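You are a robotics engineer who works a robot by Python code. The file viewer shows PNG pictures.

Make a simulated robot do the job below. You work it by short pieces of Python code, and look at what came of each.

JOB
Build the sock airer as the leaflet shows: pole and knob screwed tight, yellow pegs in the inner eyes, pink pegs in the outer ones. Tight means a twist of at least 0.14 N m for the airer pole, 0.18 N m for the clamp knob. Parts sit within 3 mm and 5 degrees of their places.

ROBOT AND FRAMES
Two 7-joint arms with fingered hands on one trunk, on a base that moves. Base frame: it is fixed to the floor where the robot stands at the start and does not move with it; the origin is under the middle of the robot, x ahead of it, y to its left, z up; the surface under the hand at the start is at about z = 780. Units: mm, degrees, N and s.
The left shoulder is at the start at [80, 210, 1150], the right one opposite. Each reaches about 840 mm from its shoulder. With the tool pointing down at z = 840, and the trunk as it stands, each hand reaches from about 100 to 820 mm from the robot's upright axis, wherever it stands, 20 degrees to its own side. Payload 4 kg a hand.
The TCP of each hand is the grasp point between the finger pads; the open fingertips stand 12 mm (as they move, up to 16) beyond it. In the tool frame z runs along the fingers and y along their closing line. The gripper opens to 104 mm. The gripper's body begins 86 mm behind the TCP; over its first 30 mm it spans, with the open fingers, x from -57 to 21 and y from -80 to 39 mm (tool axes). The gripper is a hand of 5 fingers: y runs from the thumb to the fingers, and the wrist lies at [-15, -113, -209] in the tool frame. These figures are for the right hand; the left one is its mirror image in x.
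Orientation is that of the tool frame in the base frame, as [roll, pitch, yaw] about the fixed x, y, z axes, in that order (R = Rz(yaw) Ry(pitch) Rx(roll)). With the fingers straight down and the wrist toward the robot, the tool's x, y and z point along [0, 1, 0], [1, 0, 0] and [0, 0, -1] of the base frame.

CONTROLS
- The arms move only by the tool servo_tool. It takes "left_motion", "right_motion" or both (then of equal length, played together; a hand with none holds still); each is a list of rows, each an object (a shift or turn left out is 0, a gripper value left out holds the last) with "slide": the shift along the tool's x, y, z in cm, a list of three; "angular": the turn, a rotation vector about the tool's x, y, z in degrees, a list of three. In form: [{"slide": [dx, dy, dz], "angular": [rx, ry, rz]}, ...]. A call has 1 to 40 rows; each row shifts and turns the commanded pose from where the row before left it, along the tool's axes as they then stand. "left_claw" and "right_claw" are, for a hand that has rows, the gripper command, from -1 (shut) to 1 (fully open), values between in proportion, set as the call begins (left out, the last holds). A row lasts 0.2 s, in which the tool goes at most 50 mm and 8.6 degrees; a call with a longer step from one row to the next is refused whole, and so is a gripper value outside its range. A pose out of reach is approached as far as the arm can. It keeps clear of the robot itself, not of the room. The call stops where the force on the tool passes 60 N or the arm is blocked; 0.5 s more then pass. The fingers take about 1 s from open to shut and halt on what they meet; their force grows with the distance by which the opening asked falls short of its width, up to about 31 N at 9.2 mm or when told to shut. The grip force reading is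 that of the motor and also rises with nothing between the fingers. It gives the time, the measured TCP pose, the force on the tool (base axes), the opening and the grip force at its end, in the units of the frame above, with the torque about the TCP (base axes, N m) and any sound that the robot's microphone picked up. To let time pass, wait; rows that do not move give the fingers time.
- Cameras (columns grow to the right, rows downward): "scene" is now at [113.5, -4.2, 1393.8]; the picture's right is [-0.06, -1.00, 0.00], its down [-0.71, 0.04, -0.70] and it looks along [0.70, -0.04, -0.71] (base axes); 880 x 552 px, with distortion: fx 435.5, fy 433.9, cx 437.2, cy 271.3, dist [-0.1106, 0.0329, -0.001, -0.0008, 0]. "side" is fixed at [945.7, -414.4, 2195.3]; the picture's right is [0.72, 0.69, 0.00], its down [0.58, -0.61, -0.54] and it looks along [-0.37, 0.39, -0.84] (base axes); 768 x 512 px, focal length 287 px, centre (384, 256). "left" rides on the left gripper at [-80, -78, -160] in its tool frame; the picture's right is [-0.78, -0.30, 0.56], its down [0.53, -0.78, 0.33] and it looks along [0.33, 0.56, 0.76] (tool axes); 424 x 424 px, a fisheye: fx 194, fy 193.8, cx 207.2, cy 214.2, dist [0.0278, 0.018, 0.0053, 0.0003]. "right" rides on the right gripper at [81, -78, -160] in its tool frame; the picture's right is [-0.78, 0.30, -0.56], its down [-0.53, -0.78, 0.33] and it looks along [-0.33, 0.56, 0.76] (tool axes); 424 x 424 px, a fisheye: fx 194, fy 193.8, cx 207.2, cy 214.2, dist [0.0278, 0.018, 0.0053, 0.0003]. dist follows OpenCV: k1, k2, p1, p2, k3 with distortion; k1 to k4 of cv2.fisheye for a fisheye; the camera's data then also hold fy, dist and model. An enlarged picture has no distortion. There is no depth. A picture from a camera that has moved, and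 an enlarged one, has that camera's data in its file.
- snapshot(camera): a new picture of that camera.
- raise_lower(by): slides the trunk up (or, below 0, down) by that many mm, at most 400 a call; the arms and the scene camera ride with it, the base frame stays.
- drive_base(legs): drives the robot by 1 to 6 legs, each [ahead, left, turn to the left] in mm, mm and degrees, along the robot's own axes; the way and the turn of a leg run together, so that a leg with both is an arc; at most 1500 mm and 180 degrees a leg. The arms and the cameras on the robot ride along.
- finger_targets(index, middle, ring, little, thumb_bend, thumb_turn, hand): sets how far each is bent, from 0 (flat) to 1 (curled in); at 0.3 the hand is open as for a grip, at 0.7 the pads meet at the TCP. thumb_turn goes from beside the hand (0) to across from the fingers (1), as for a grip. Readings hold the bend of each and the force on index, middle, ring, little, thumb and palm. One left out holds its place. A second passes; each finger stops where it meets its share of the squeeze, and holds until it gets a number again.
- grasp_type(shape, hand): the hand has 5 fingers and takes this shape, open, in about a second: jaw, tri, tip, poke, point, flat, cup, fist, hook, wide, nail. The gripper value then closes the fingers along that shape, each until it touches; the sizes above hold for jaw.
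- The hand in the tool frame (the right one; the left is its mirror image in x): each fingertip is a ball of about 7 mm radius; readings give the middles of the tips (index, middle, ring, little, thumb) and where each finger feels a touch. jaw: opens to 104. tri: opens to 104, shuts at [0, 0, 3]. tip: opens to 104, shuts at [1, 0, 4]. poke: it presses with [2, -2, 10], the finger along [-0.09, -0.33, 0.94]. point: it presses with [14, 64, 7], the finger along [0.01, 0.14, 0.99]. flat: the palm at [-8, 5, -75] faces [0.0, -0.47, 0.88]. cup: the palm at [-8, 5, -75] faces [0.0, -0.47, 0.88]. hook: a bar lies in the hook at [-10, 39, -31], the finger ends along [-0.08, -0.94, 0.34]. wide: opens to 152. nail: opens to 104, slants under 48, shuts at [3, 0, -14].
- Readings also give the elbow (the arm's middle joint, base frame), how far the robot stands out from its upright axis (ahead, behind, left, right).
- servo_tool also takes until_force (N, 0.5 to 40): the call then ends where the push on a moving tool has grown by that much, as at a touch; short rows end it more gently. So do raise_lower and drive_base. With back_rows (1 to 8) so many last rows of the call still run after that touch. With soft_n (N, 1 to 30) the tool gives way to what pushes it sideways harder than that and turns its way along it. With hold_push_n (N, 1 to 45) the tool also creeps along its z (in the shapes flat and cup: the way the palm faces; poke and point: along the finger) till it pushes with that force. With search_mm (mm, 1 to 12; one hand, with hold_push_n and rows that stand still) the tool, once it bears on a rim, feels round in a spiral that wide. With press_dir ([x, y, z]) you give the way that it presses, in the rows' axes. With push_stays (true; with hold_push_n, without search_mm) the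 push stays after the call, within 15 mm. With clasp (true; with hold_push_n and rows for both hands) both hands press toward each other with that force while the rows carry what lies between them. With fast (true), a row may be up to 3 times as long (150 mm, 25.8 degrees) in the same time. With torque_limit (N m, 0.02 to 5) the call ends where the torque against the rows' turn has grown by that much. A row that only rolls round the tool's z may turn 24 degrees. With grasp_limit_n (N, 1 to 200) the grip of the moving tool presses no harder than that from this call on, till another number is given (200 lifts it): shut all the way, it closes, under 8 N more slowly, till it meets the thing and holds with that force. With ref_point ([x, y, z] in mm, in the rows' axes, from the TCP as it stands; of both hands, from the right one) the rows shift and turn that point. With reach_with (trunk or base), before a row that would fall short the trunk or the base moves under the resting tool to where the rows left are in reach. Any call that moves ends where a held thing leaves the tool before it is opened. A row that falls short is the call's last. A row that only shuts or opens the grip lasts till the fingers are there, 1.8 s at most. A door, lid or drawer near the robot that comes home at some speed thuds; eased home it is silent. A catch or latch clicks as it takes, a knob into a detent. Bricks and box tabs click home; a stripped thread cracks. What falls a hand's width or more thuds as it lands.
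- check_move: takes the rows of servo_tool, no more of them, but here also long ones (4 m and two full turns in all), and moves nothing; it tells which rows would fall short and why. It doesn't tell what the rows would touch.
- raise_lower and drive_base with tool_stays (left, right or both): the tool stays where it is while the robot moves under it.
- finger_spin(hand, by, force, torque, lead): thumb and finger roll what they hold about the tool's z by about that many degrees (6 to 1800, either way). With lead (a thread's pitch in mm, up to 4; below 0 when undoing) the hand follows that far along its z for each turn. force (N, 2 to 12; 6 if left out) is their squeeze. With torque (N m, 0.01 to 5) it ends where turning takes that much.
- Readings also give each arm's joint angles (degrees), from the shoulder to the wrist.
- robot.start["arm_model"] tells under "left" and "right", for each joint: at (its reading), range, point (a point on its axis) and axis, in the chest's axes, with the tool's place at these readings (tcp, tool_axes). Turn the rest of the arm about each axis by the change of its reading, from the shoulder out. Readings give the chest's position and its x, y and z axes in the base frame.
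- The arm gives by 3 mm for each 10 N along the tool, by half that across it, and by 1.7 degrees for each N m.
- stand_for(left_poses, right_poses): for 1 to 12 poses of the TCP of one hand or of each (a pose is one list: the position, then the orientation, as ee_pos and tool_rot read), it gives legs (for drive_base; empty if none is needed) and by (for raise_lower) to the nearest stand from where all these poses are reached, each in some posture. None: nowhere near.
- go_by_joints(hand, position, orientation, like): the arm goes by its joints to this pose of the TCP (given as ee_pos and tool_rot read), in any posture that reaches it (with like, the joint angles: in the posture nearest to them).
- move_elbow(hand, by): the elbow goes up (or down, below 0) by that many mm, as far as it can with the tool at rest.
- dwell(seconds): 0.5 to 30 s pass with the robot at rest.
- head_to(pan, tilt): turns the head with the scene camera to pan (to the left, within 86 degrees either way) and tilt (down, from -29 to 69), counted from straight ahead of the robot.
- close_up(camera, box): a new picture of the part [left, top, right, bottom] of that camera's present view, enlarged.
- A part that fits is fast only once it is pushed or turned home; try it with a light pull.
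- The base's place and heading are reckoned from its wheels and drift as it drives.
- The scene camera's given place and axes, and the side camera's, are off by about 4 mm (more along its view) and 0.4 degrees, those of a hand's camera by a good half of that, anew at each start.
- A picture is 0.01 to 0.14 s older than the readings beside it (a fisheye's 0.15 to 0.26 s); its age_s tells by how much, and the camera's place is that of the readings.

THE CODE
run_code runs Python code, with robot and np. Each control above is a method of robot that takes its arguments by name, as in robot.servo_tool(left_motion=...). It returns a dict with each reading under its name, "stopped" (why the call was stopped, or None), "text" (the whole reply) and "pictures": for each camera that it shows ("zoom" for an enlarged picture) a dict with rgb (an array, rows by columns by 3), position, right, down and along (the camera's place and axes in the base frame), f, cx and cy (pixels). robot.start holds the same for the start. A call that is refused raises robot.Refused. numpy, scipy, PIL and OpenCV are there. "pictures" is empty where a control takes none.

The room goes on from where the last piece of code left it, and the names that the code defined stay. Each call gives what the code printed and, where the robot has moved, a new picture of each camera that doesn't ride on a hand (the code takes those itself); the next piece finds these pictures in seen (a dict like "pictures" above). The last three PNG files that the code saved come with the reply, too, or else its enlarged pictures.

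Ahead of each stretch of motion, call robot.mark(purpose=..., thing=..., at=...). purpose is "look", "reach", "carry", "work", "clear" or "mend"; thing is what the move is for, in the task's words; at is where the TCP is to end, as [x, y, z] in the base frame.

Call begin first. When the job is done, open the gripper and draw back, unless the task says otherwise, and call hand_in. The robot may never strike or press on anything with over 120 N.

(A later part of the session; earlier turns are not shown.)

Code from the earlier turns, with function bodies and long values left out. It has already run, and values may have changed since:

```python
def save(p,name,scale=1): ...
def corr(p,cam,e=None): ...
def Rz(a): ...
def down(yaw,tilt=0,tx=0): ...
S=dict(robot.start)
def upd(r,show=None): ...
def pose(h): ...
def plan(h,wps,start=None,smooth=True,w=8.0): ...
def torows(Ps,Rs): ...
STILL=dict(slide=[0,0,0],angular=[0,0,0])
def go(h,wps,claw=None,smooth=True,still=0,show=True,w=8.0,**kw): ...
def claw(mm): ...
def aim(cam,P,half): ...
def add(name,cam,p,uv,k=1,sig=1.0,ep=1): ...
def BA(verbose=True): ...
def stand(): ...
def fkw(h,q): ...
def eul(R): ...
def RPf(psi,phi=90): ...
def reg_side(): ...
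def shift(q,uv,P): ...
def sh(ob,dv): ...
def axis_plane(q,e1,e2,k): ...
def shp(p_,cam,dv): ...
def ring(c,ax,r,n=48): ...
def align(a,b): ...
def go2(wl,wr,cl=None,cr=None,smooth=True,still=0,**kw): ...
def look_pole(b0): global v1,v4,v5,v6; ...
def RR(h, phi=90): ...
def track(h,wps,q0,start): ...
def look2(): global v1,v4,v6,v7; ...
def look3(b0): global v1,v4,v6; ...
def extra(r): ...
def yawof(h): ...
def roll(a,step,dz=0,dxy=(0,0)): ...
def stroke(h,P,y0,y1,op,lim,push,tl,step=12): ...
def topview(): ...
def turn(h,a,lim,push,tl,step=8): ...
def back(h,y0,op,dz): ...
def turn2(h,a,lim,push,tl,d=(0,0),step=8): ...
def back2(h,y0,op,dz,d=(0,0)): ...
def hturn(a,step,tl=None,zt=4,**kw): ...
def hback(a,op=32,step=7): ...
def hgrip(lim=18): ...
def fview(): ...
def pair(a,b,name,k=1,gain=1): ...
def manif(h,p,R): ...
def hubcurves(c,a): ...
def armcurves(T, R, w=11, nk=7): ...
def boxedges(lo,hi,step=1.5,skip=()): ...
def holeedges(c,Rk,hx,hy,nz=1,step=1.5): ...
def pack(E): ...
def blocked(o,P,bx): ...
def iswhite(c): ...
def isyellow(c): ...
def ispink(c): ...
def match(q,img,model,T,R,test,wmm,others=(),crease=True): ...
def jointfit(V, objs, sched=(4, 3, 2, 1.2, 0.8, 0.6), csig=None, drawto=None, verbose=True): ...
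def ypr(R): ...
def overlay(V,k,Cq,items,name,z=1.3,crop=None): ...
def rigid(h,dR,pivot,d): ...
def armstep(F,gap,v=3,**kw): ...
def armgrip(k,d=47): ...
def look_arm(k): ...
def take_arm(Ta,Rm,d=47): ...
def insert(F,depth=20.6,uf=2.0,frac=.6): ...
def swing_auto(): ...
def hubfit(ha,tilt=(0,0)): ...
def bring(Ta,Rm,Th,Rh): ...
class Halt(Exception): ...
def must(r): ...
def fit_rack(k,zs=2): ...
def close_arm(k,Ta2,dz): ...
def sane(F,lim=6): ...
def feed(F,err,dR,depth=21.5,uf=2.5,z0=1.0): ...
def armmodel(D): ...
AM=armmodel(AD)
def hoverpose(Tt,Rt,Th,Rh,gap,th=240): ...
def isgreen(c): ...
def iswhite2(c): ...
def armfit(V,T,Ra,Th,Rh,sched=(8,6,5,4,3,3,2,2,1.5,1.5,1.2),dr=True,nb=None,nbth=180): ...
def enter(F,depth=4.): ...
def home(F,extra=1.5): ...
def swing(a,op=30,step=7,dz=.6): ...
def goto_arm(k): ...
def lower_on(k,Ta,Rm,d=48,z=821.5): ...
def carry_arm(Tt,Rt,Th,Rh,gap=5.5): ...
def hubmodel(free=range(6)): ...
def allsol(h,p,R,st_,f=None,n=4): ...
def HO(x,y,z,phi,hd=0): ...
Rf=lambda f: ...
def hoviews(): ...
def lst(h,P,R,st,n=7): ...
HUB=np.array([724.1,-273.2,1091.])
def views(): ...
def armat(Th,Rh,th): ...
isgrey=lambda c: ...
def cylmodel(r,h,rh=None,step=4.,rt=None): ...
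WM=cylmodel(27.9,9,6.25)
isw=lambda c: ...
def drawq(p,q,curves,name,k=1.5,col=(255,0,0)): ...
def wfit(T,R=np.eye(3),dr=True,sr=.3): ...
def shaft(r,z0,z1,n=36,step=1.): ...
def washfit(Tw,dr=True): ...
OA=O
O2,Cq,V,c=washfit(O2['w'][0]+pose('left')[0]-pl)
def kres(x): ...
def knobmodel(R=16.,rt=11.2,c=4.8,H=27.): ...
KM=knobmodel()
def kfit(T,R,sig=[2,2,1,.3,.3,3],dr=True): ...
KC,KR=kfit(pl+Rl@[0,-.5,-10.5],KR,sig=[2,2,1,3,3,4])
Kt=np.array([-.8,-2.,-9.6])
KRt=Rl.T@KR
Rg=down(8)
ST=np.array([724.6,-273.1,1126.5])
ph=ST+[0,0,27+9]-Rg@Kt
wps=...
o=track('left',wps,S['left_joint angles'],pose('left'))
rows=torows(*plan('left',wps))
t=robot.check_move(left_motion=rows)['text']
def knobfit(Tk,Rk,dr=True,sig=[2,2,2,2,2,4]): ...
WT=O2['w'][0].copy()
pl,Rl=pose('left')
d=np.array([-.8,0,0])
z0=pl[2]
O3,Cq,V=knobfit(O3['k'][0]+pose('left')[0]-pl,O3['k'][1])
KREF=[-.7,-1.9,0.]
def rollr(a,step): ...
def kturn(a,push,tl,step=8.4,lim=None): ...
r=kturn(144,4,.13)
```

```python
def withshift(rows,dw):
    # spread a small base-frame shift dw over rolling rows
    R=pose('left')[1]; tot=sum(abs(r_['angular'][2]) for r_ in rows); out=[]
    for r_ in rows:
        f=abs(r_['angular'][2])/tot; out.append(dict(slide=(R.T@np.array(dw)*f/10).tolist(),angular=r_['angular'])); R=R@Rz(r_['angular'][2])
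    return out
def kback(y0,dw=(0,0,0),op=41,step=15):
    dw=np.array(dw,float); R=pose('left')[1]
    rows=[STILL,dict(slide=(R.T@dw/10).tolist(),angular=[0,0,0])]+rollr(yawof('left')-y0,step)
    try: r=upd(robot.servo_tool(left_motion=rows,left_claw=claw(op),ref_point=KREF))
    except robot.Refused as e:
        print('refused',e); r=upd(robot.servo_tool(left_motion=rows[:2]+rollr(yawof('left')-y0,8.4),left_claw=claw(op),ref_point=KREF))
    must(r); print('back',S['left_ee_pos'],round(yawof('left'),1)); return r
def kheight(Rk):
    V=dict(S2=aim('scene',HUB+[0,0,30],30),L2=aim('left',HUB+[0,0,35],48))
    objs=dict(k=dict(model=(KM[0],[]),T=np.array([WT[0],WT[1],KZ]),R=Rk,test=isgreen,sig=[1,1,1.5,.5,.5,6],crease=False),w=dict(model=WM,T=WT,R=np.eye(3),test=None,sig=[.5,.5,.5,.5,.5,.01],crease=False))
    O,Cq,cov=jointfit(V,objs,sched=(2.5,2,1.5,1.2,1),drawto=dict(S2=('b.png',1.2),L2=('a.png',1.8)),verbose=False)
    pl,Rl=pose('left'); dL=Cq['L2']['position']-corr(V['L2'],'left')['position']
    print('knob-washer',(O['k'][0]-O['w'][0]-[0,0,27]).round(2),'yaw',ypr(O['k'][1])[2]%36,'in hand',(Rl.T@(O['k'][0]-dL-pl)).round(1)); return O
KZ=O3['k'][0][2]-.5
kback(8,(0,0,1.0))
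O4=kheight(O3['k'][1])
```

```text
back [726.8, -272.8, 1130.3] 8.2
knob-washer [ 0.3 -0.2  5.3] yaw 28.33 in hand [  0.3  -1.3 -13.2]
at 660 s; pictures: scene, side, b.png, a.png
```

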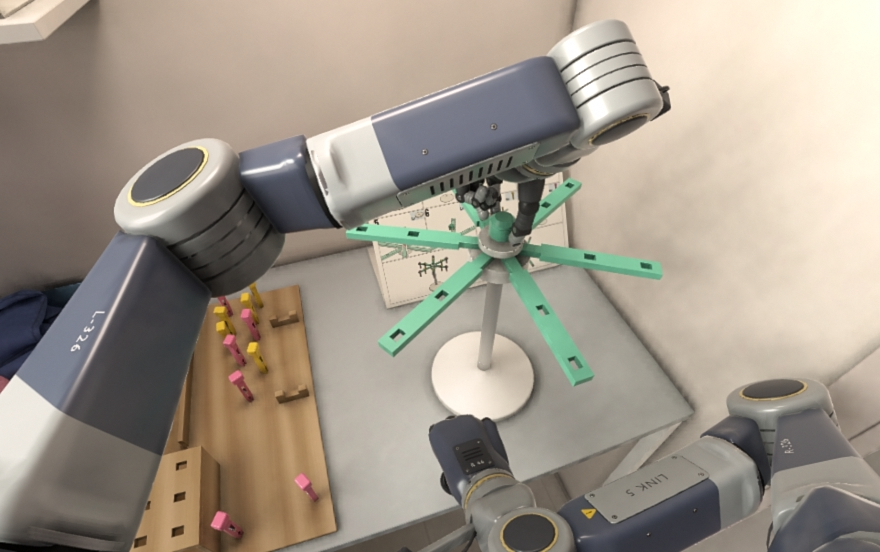

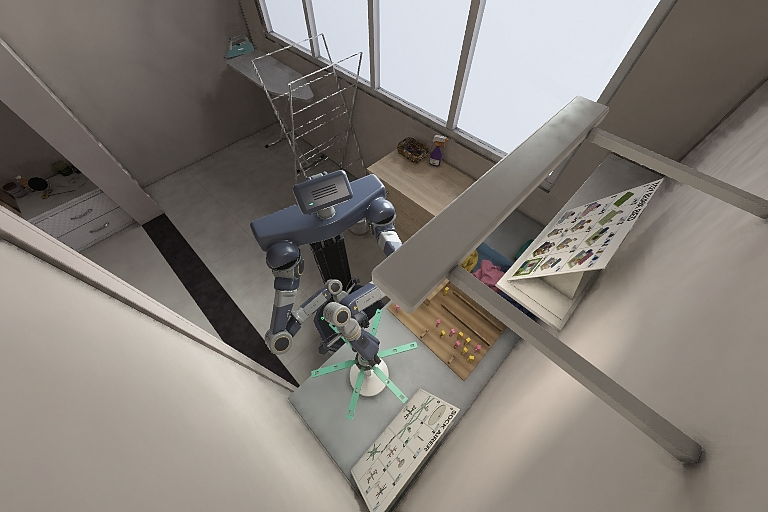

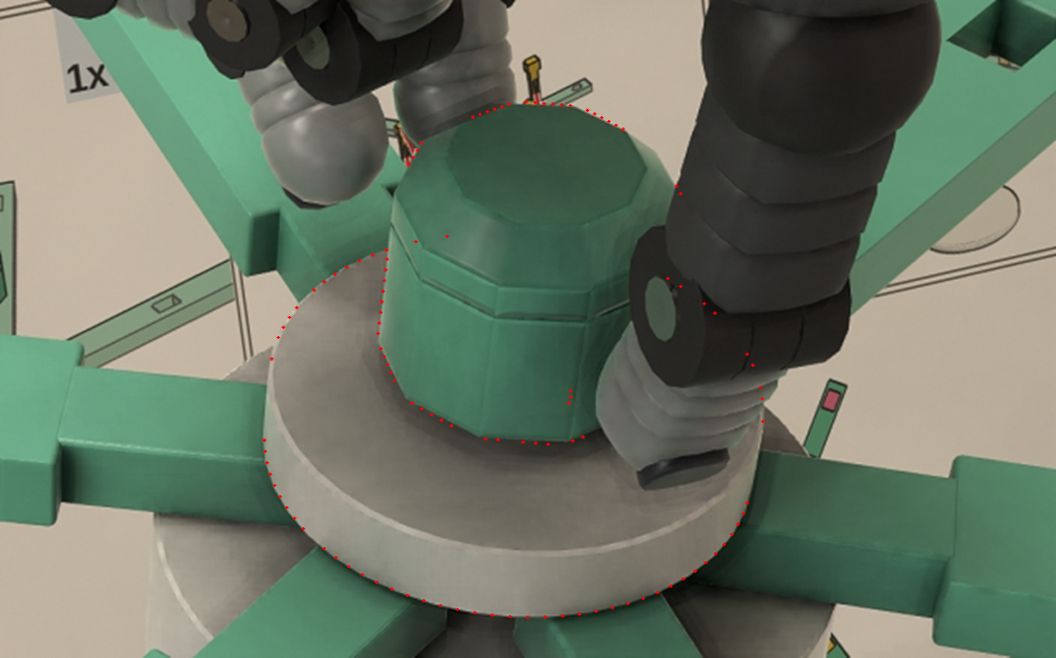

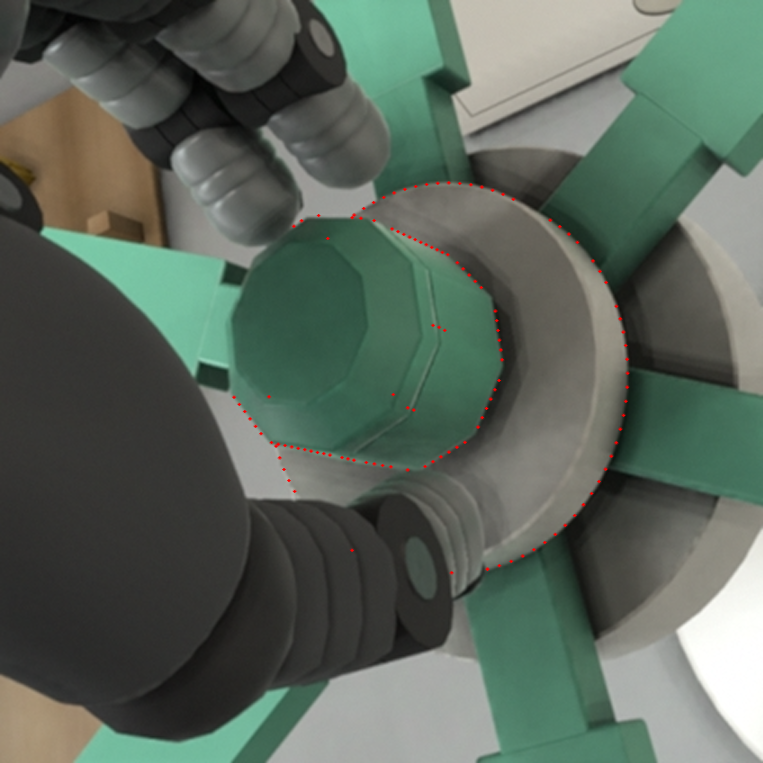

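```python
def kstroke(a=144,tl=.12,step=11,lim=14,dw=(0,.7,-.6),pre=(0,0,0)):
    R=pose('left')[1]
    if np.any(pre): must(upd(robot.servo_tool(left_motion=[dict(slide=(R.T@np.array(pre,float)/10).tolist(),angular=[0,0,0])])))
    r=must(upd(robot.servo_tool(left_motion=[STILL]*2,left_claw=-1,grasp_limit_n=lim))); f0=S['left_contact_force']; t0=S['left_wrist_torque'][2]
    r=upd(robot.servo_tool(left_motion=rollr(a,step)+[STILL]*2,left_claw=-1,torque_limit=tl,ref_point=KREF))
    print('yaw',round(yawof('left'),1),S['left_ee_pos'],'F0',f0,t0,'ff',[S['left_finger forces'][i] for i in (0,1,4)],'F',r.get('left_mean force'),'T',S['left_wrist_torque'],[v for k,v in r.items() if 'sound' in k]); return r
r=kstroke(pre=(0,0,1.5))
if not r['stopped']:
    kback(8,(0,0,-.3)); KZ-=.6; O4=kheight(O4['k'][1])
    r=kstroke()
if not r['stopped']:
    kback(8,(0,0,-.6)); KZ-=.6; O4=kheight(O4['k'][1])
```

```text
yaw -135.7 [724.0, -275.5, 1132.0] F0 [0.8, -0.3, 0.7] 0.02 ff [5.1, 4.4, 9.2] F [0.39, 1.03, -0.69] T [0.01, 0.0, 0.03] []
back [728.0, -271.9, 1133.2] 7.8
knob-washer [ 0.2 -0.2  4.8] yaw 30.67 in hand [-0.  -3.  -8.6]
yaw -136.2 [724.7, -275.0, 1133.4] F0 [0.7, -1.0, 0.2] -0.01 ff [5.7, 4.7, 10.9] F [1.29, 0.32, -0.01] T [0.0, -0.04, 0.04] []
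back [726.2, -271.7, 1132.8] 7.6
knob-washer [ 0.3 -0.2  4.1] yaw 31.03 in hand [-0.7 -1.9 -9.5]
at 681 s; pictures: scene, side, b.png, a.png
```

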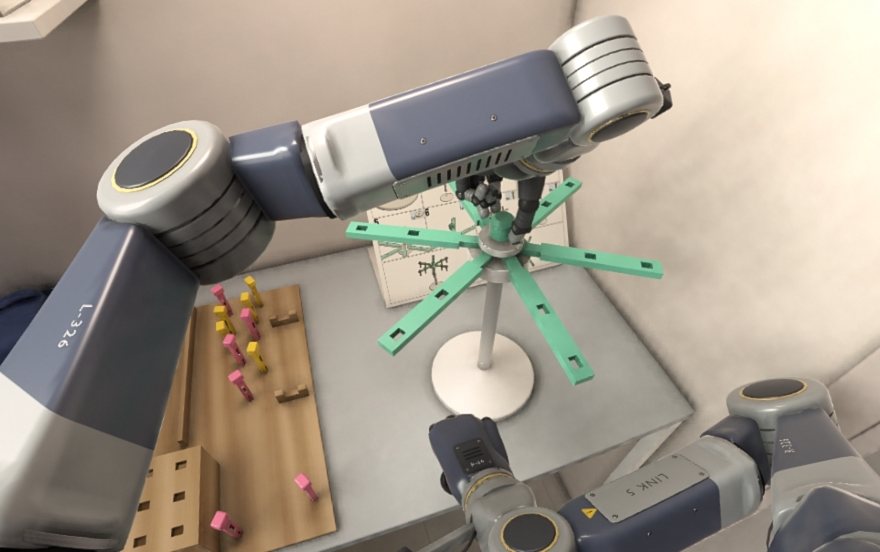

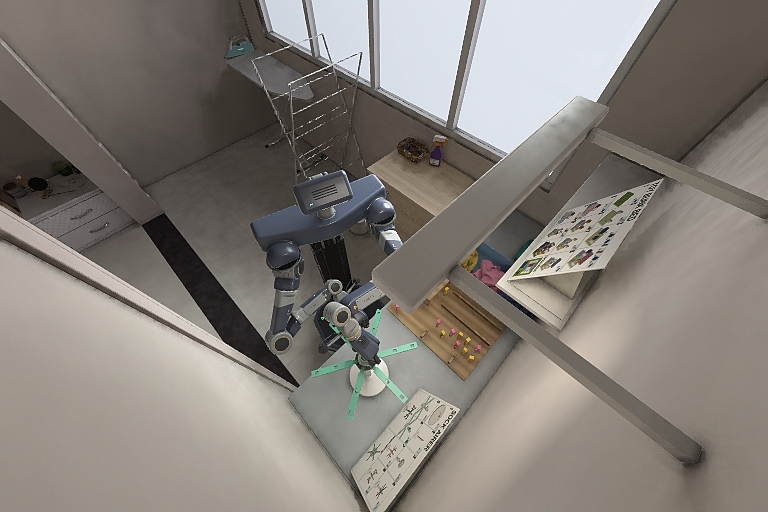

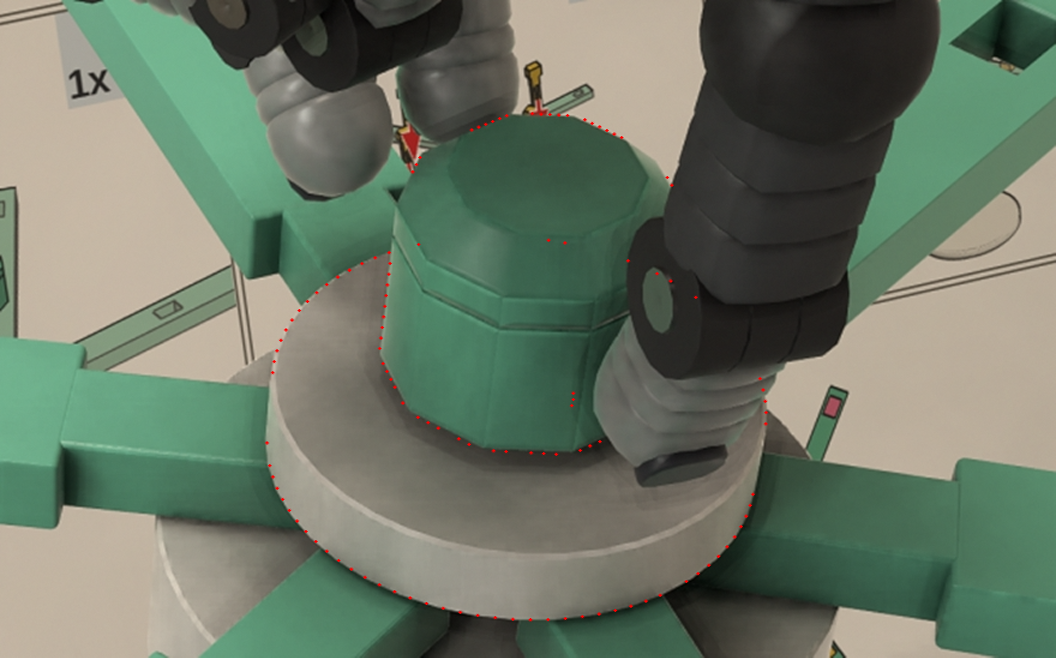

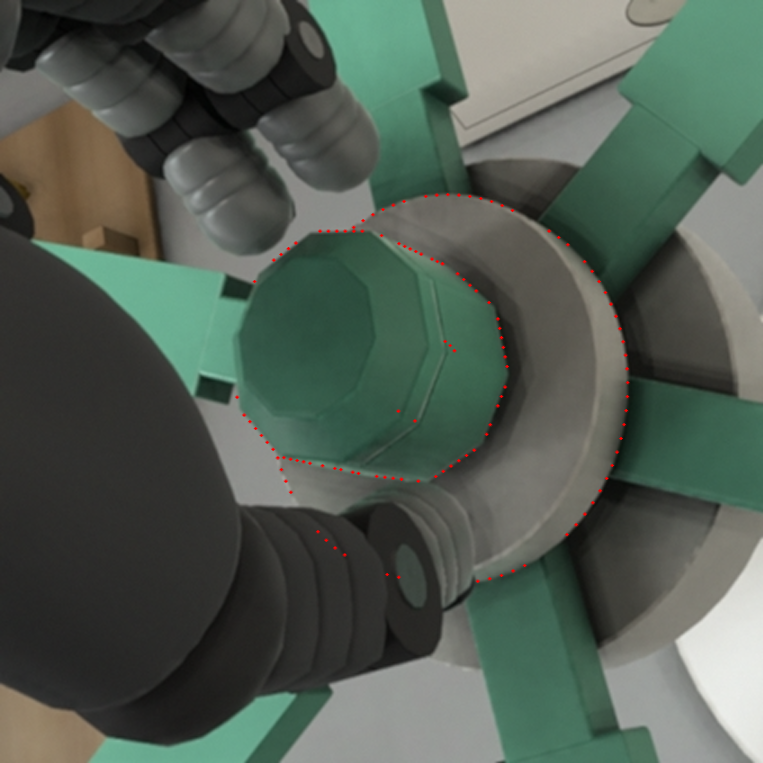

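```python
for i in range(4):
    r=kstroke(a=146 if i==0 else 147)
    if r['stopped']: break
    kback(10,(0,0,-.6)); KZ-=.6
O4=kheight(O4['k'][1])
```

```text
yaw -138.1 [724.4, -275.6, 1131.1] F0 [-0.4, -0.4, -0.4] -0.01 ff [4.7, 3.9, 8.9] F [0.11, 1.5, 0.2] T [0.01, -0.01, 0.04] []
back [726.3, -271.8, 1129.9] 9.8
yaw -137.1 [724.9, -274.2, 1130.6] F0 [-0.9, -0.2, -0.1] 0.0 ff [6.7, 6.1, 14.5] F [0.5, 2.82, -0.21] T [0.03, 0.02, 0.05] []
back [726.5, -271.3, 1130.4] 10.2
yaw -136.9 [724.7, -275.6, 1130.1] F0 [-0.1, 0.7, -0.6] 0.01 ff [6.7, 5.1, 13.1] F [1.75, 1.64, -0.08] T [0.01, -0.02, 0.05] []
back [727.1, -272.8, 1131.1] 9.7
yaw -136.9 [722.8, -275.1, 1130.6] F0 [1.8, -0.8, 1.2] -0.02 ff [8.7, 6.7, 13.6] F [-2.07, 1.1, -0.21] T [-0.02, 0.09, 0.05] []
back [727.2, -272.2, 1129.3] 9.8
knob-washer [ 0.2 -0.1  1.5] yaw 24.46 in hand [ 0.3 -0.6 -9.9]
at 721 s; pictures: scene, side, b.png, a.png
```

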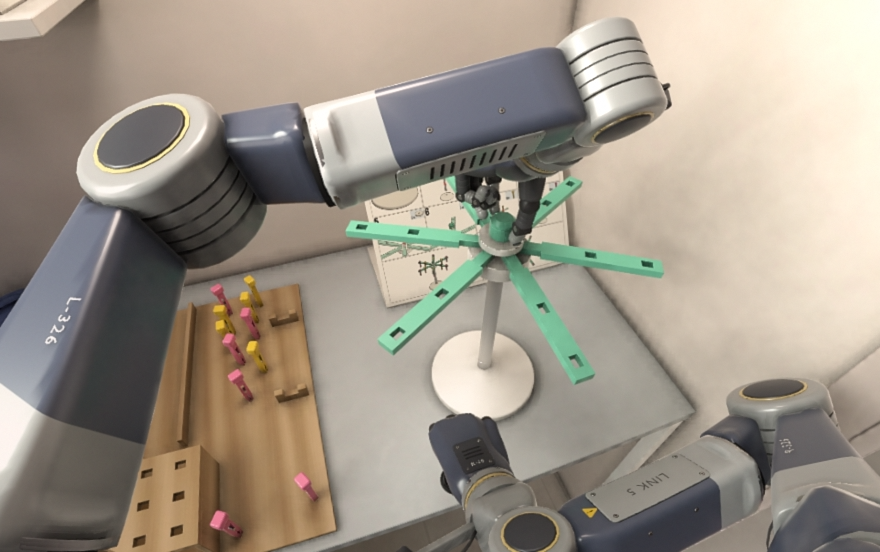

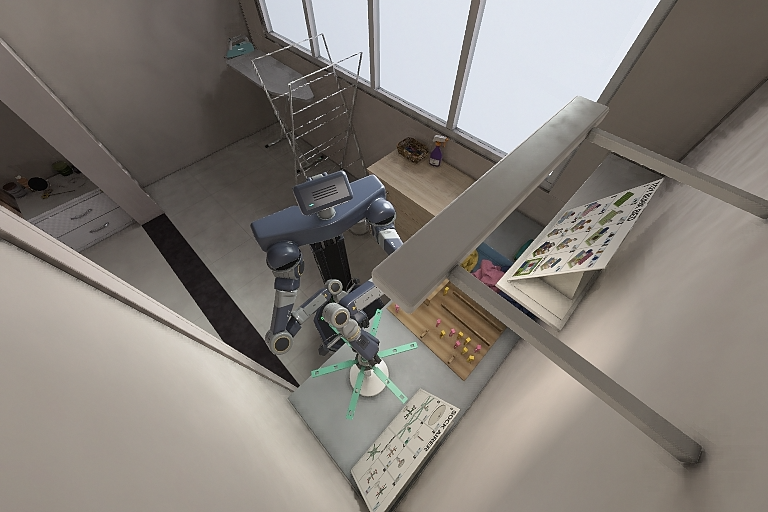

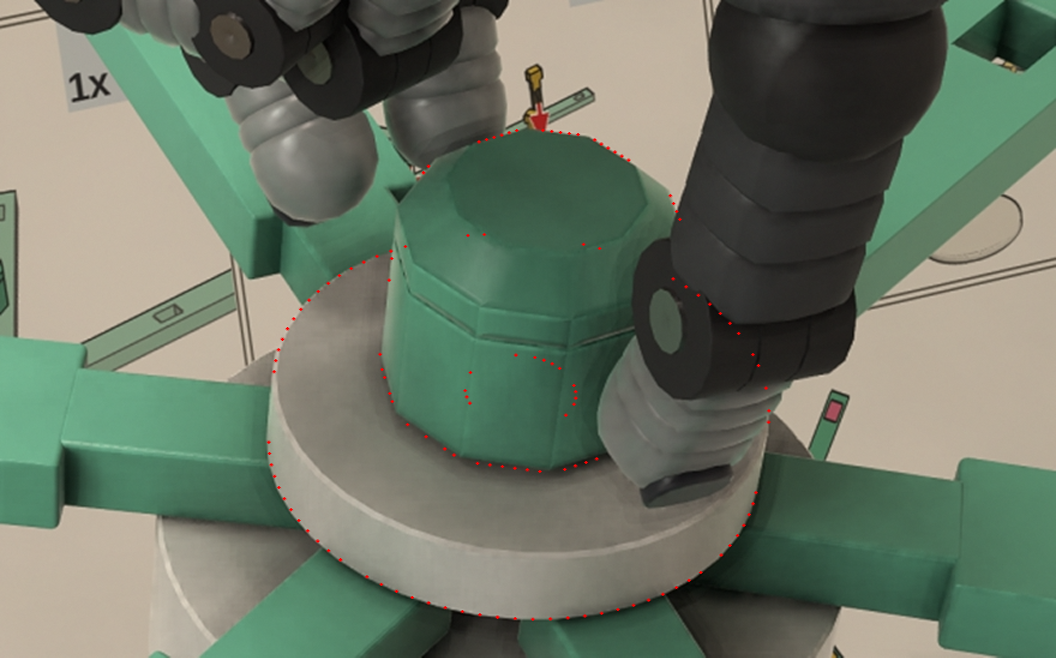

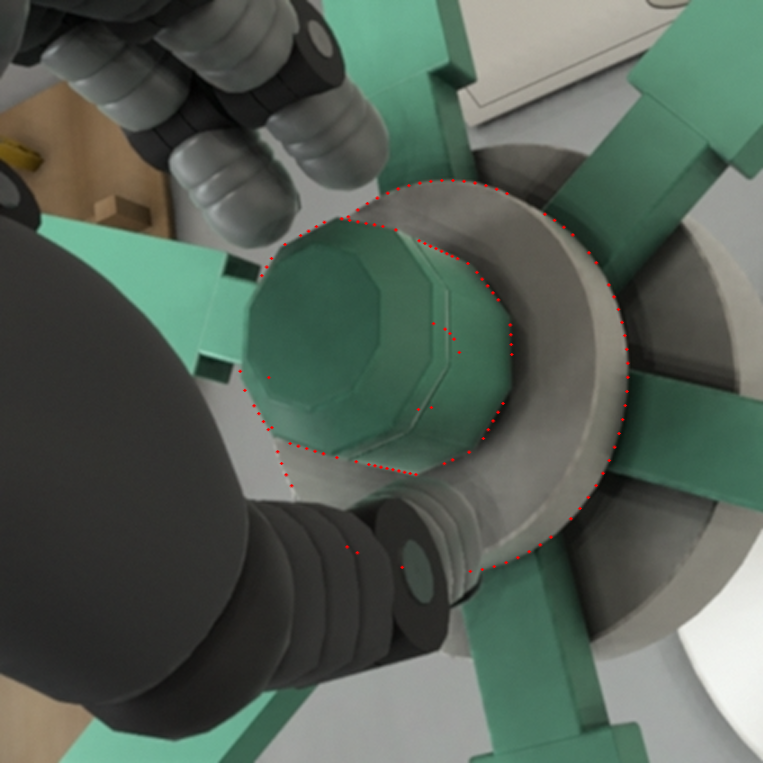

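```python
r=kstroke(a=146,step=8.4,lim=18,tl=.12)
if not r['stopped']:
    kback(8,(0,0,-.5)); KZ-=.6
    r=kstroke(a=144,step=8.4,lim=18,tl=.12)
KZ-=.6
O4=kheight(Rz(yawof('left')+18))
```

```text
yaw -135.9 [724.0, -276.2, 1128.3] F0 [1.0, 0.4, -0.3] -0.06 ff [5.5, 6.0, 11.3] F [0.01, 0.38, -0.42] T [0.0, 0.04, 0.06] []
back [726.2, -272.5, 1129.0] 7.6
yaw -136.0 [725.0, -274.5, 1128.3] F0 [0.4, 0.1, -0.1] -0.02 ff [8.0, 9.2, 18.4] F [1.75, 0.64, -0.48] T [0.0, 0.01, 0.07] []
knob-washer [ 0.4 -0.3  0.2] yaw 24.92 in hand [-3.2 -1.2 -9.5]
at 738 s; pictures: scene, side, b.png, a.png
```

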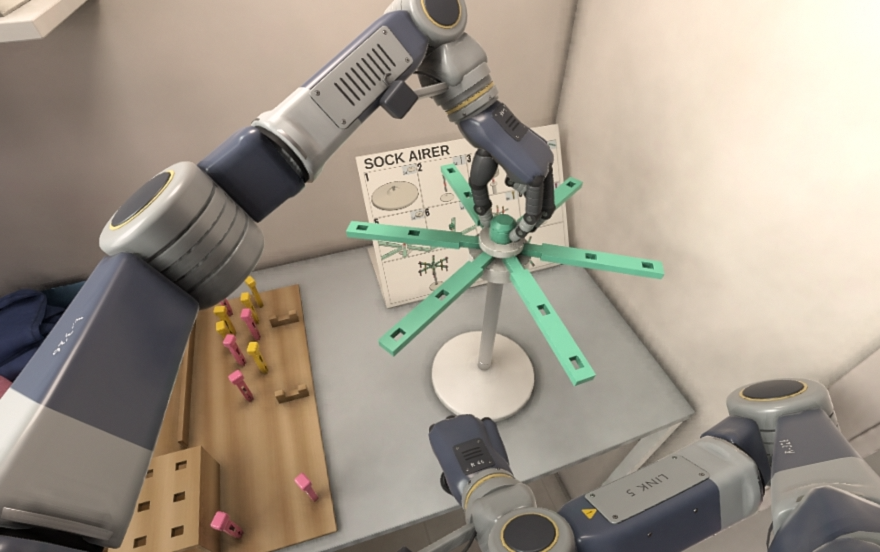

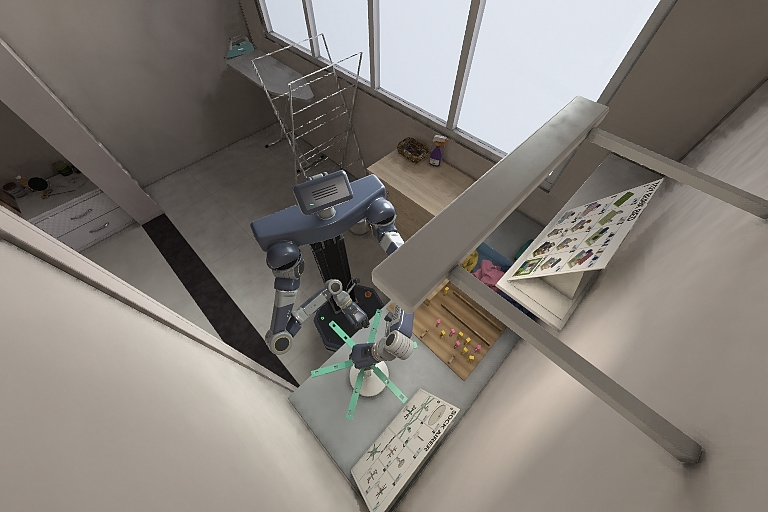

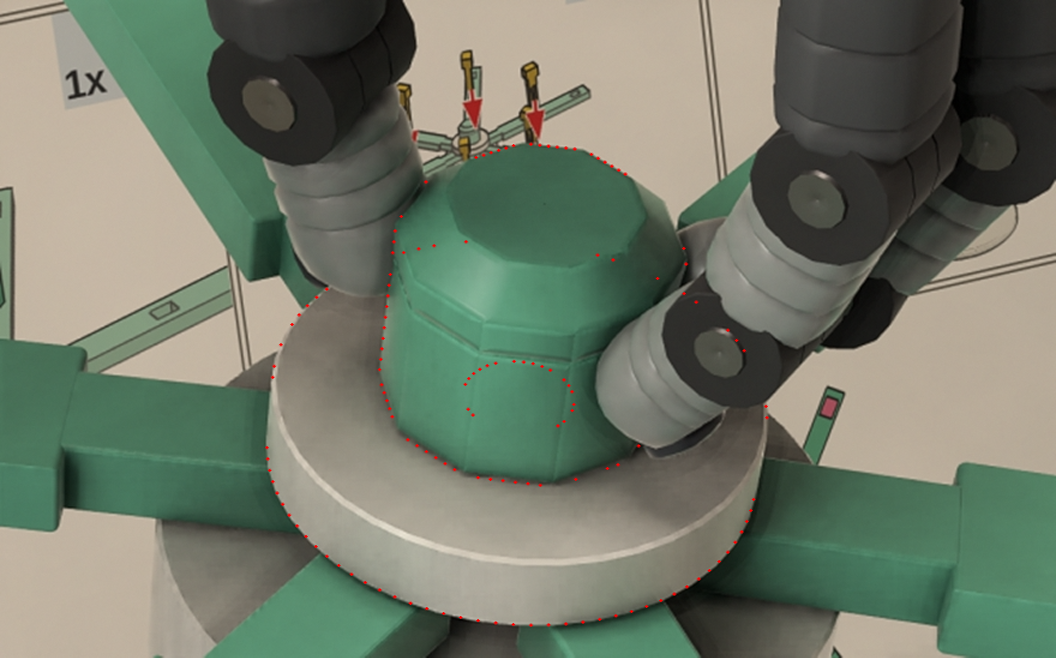

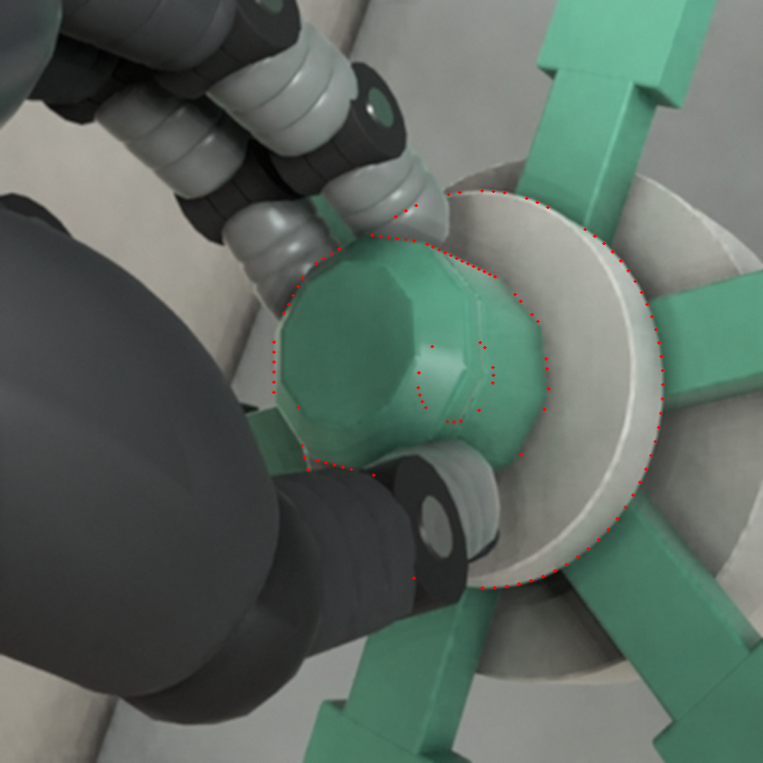

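```python
kback(7,(0,0,-.5))
r=kstroke(a=143,step=6,lim=26,tl=.14)
print(r['text'][-600:])
O4=kheight(Rz(yawof('left')+18))
```

```text
back [728.2, -272.5, 1127.9] 6.6
yaw -136.3 [723.2, -275.1, 1128.0] F0 [1.7, 0.1, -0.7] -0.03 ff [11.1, 9.3, 17.0] F [-1.44, -0.19, -0.28] T [-0.01, 0.07, 0.0] []
0.0, 0.0, 0.1, 0.1, 0.0]
right_fingertips: [[0.6, 18.5, 4.3], [-8.7, -3.9, -48.1], [-25.5, -7.1, -55.4], [-36.4, -8.5, -62.1], [0.5, -19.9, 3.3]]
right_joint angles: [37.2, 51.4, -129.8, 128.9, -15.3, -91.0, 91.0]
right_elbow: [419.5, -460.1, 1051.4]
left joints allow a turn about the tool's z of: [10.0, -180.0]
trunk travel left (down, up): [-599.0, 241.0]
robot x, y, heading: [254.9, -34.7, -15.1]
stands out: [646.0, 270.0, 284.0, 437.0]
chest position: [257.2, -34.6, 1228.5]
chest axes: [[0.9653, -0.261, -0.0015], [0.261, 0.9653, 0.0005], [0.0013, -0.0008, 1.0]]
head pan, tilt: [-3.4, 45.5]
knob-washer [ 0.4 -0.2  0. ] yaw 22.709999999999994 in hand [ -2.8  -2.7 -10.4]
at 752 s; pictures: scene, side, b.png, a.png
```

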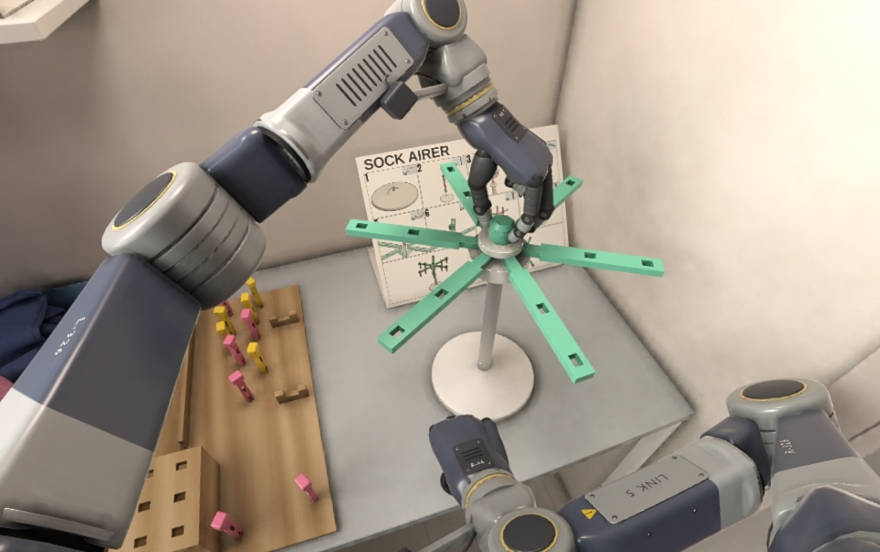

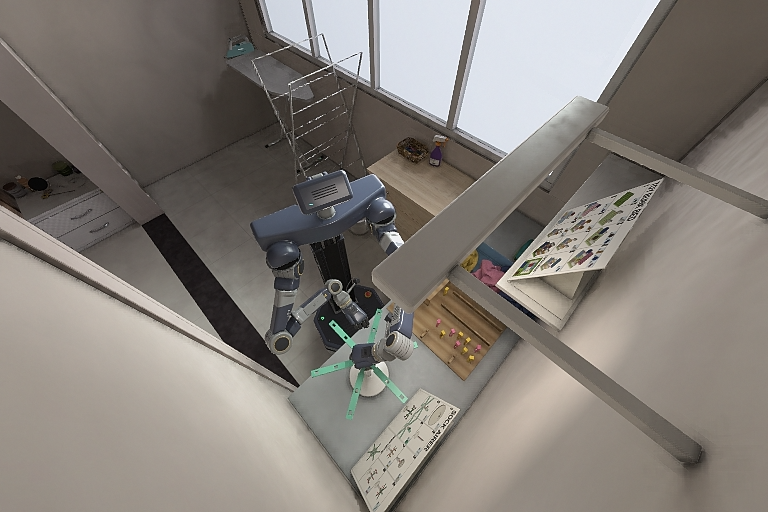

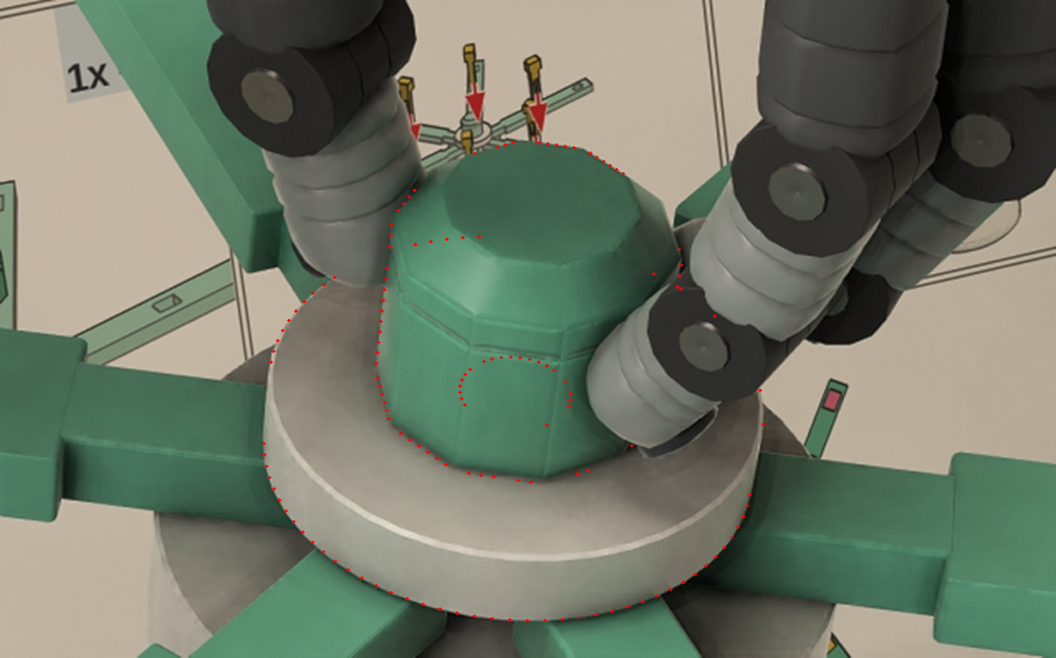

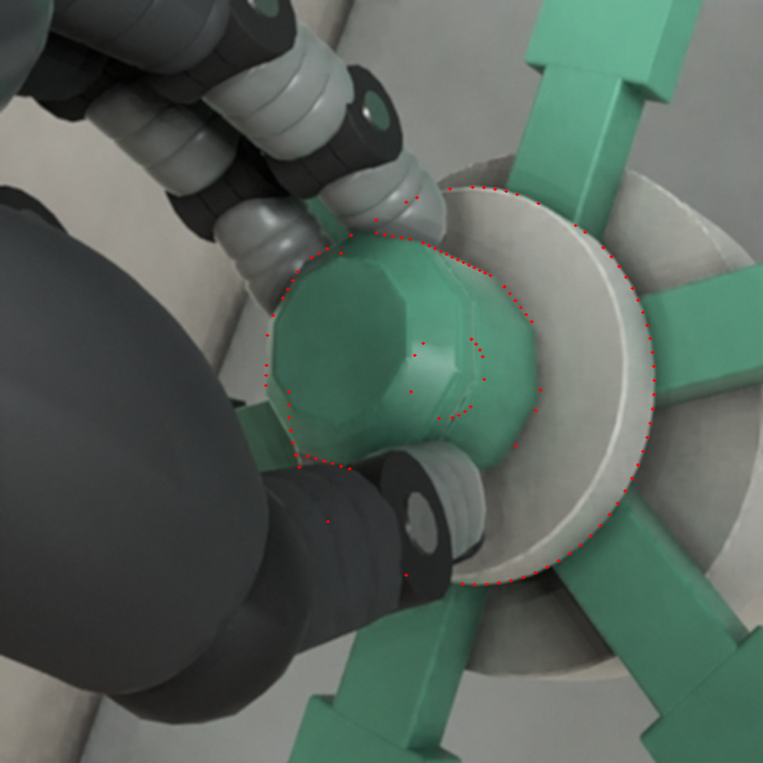

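```python
kback(5,(-.5,0,-.4))
r=kstroke(a=141,step=6,lim=26,tl=.14)
KZ-=.4
O4=kheight(Rz(yawof('left')+18))
```

```text
back [726.1, -273.6, 1128.8] 4.7
STOPPED: stopped in row 5 (left hand): the torque grew by the amount asked; the commanded pose is now the measured one
yaw -14.7 [726.1, -273.2, 1128.3] F0 [-1.1, -0.1, 0.7] 0.02 ff [13.9, 13.2, 25.0] F None T [-0.03, -0.04, 0.09] []
knob-washer [ 0.4 -0.2  0.1] yaw 11.45 in hand [ -0.6  -2.6 -10.2]
at 760 s; pictures: scene, side, b.png, a.png
```

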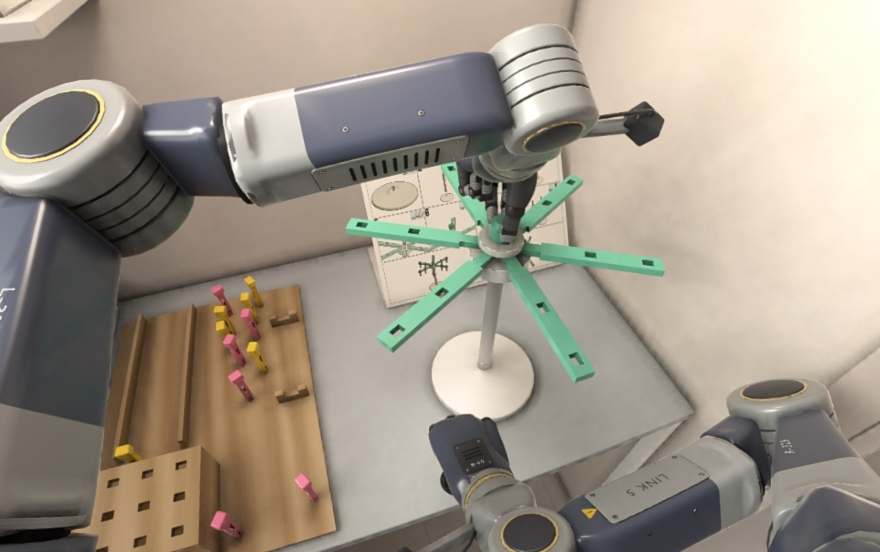

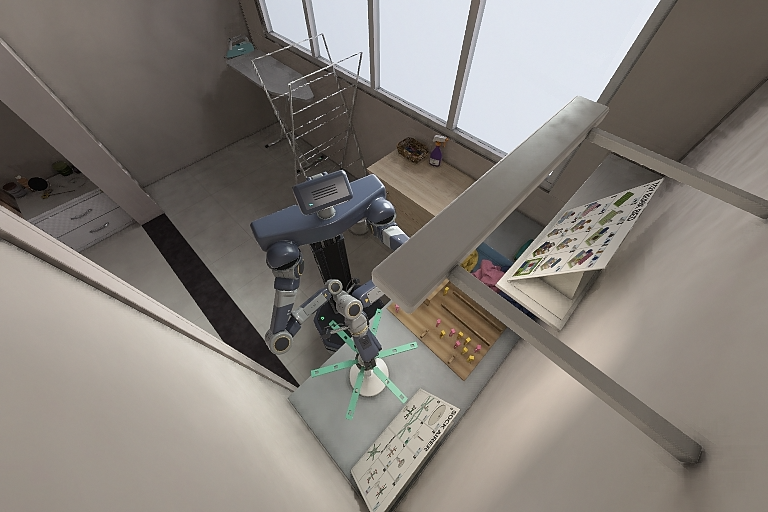

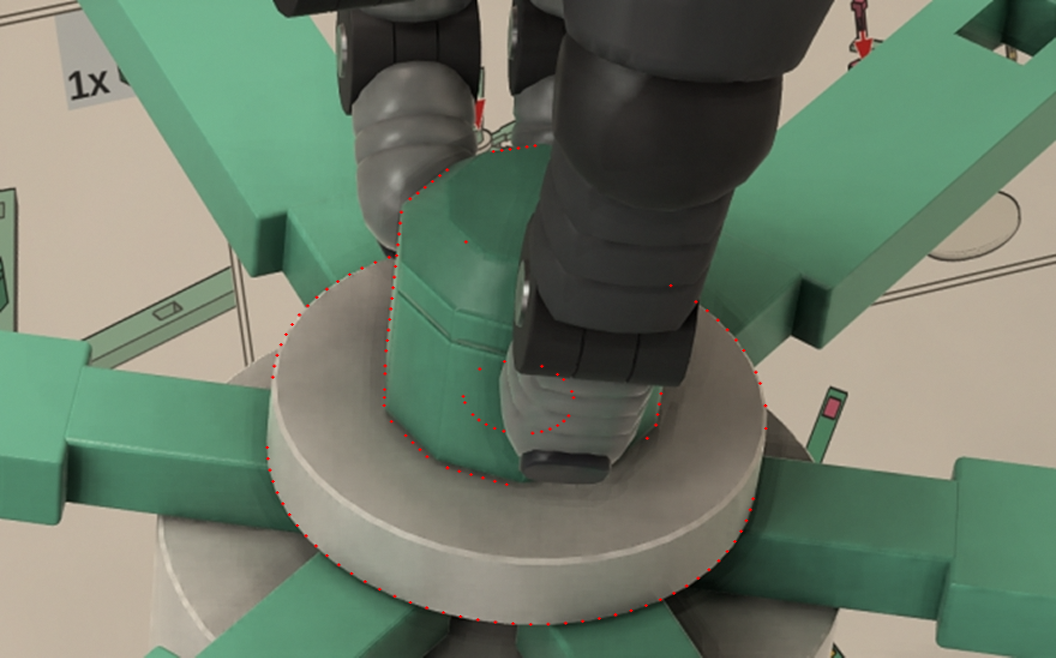

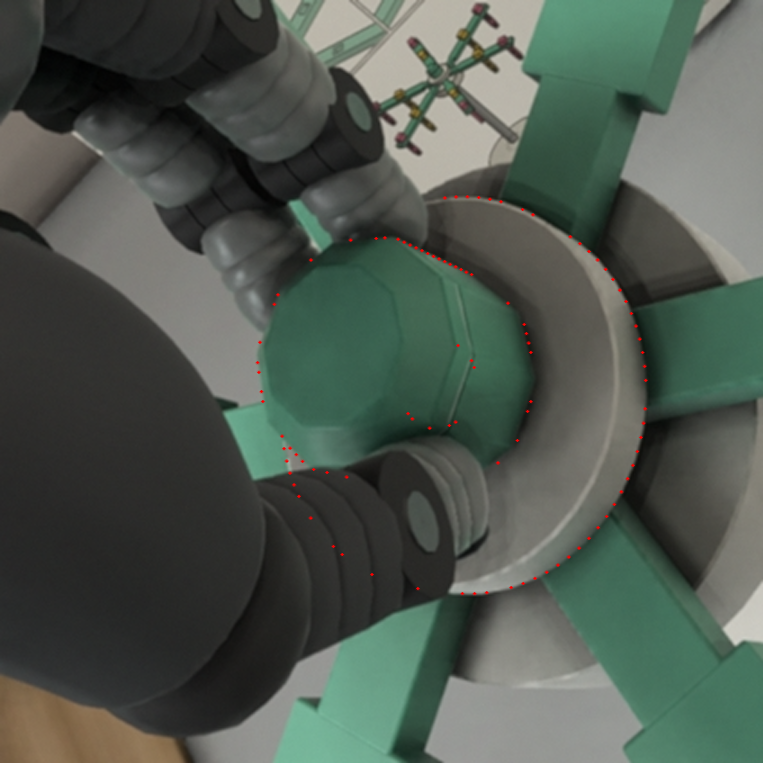

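```python
r=robot.snapshot(camera='side'); print([k for k in r if 'torque' in k or 'force' in k])
def tq(n=8,h='left'):
    T=[]
    for i in range(n):
        r=robot.snapshot(camera=h)
        if h+'_wrist_torque' not in r: return None
        T.append(list(r[h+'_wrist_torque'])+list(r[h+'_contact_force']))
    T=np.array(T); print('T',np.round(T.mean(0),3).tolist(),'sd',np.round(T.std(0),3).tolist()); return T.mean(0)
t=tq()
```

```text
[]
at 760 s; pictures: none, as the robot has not moved
```

```python
def tq(n=4):
    T=[]
    for i in range(n):
        r=upd(robot.servo_tool(left_motion=[STILL],left_claw=-1)); T.append(S['left_wrist_torque'][2])
    print('Tz',T,round(float(np.mean(T)),3),S['left_finger forces'],[v for k,v in r.items() if 'sound' in k]); return np.mean(T)
r=upd(robot.servo_tool(left_motion=[dict(slide=[0,0,0],angular=[0,0,1.])]*14,left_claw=-1,torque_limit=.15,ref_point=KREF,grasp_limit_n=28))
print('yaw',yawof('left'),S['left_wrist_torque'],S['left_contact_force'],r.get('left_touch'),[v for k,v in r.items() if 'sound' in k])
t=tq(4)
O4=kheight(O4['k'][1]@Rz(-4))
```

```text
yaw -28.3998254669862 [-0.01, 0.0, 0.25] [-2.7, -0.5, -1.0] [[-6.0, 13.7, 3.6], [7.4, 12.7, 3.5], None, None, [0.9, -16.3, 1.0]] []
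Tz [0.25, 0.24, 0.24, 0.26] 0.247 [12.1, 15.4, 0.0, 0.0, 26.5, 0.0] []
knob-washer [ 0.5 -0.2 -0. ] yaw 34.02 in hand [ -0.9  -0.9 -12.3]
at 766 s; pictures: scene, side, b.png, a.png
```

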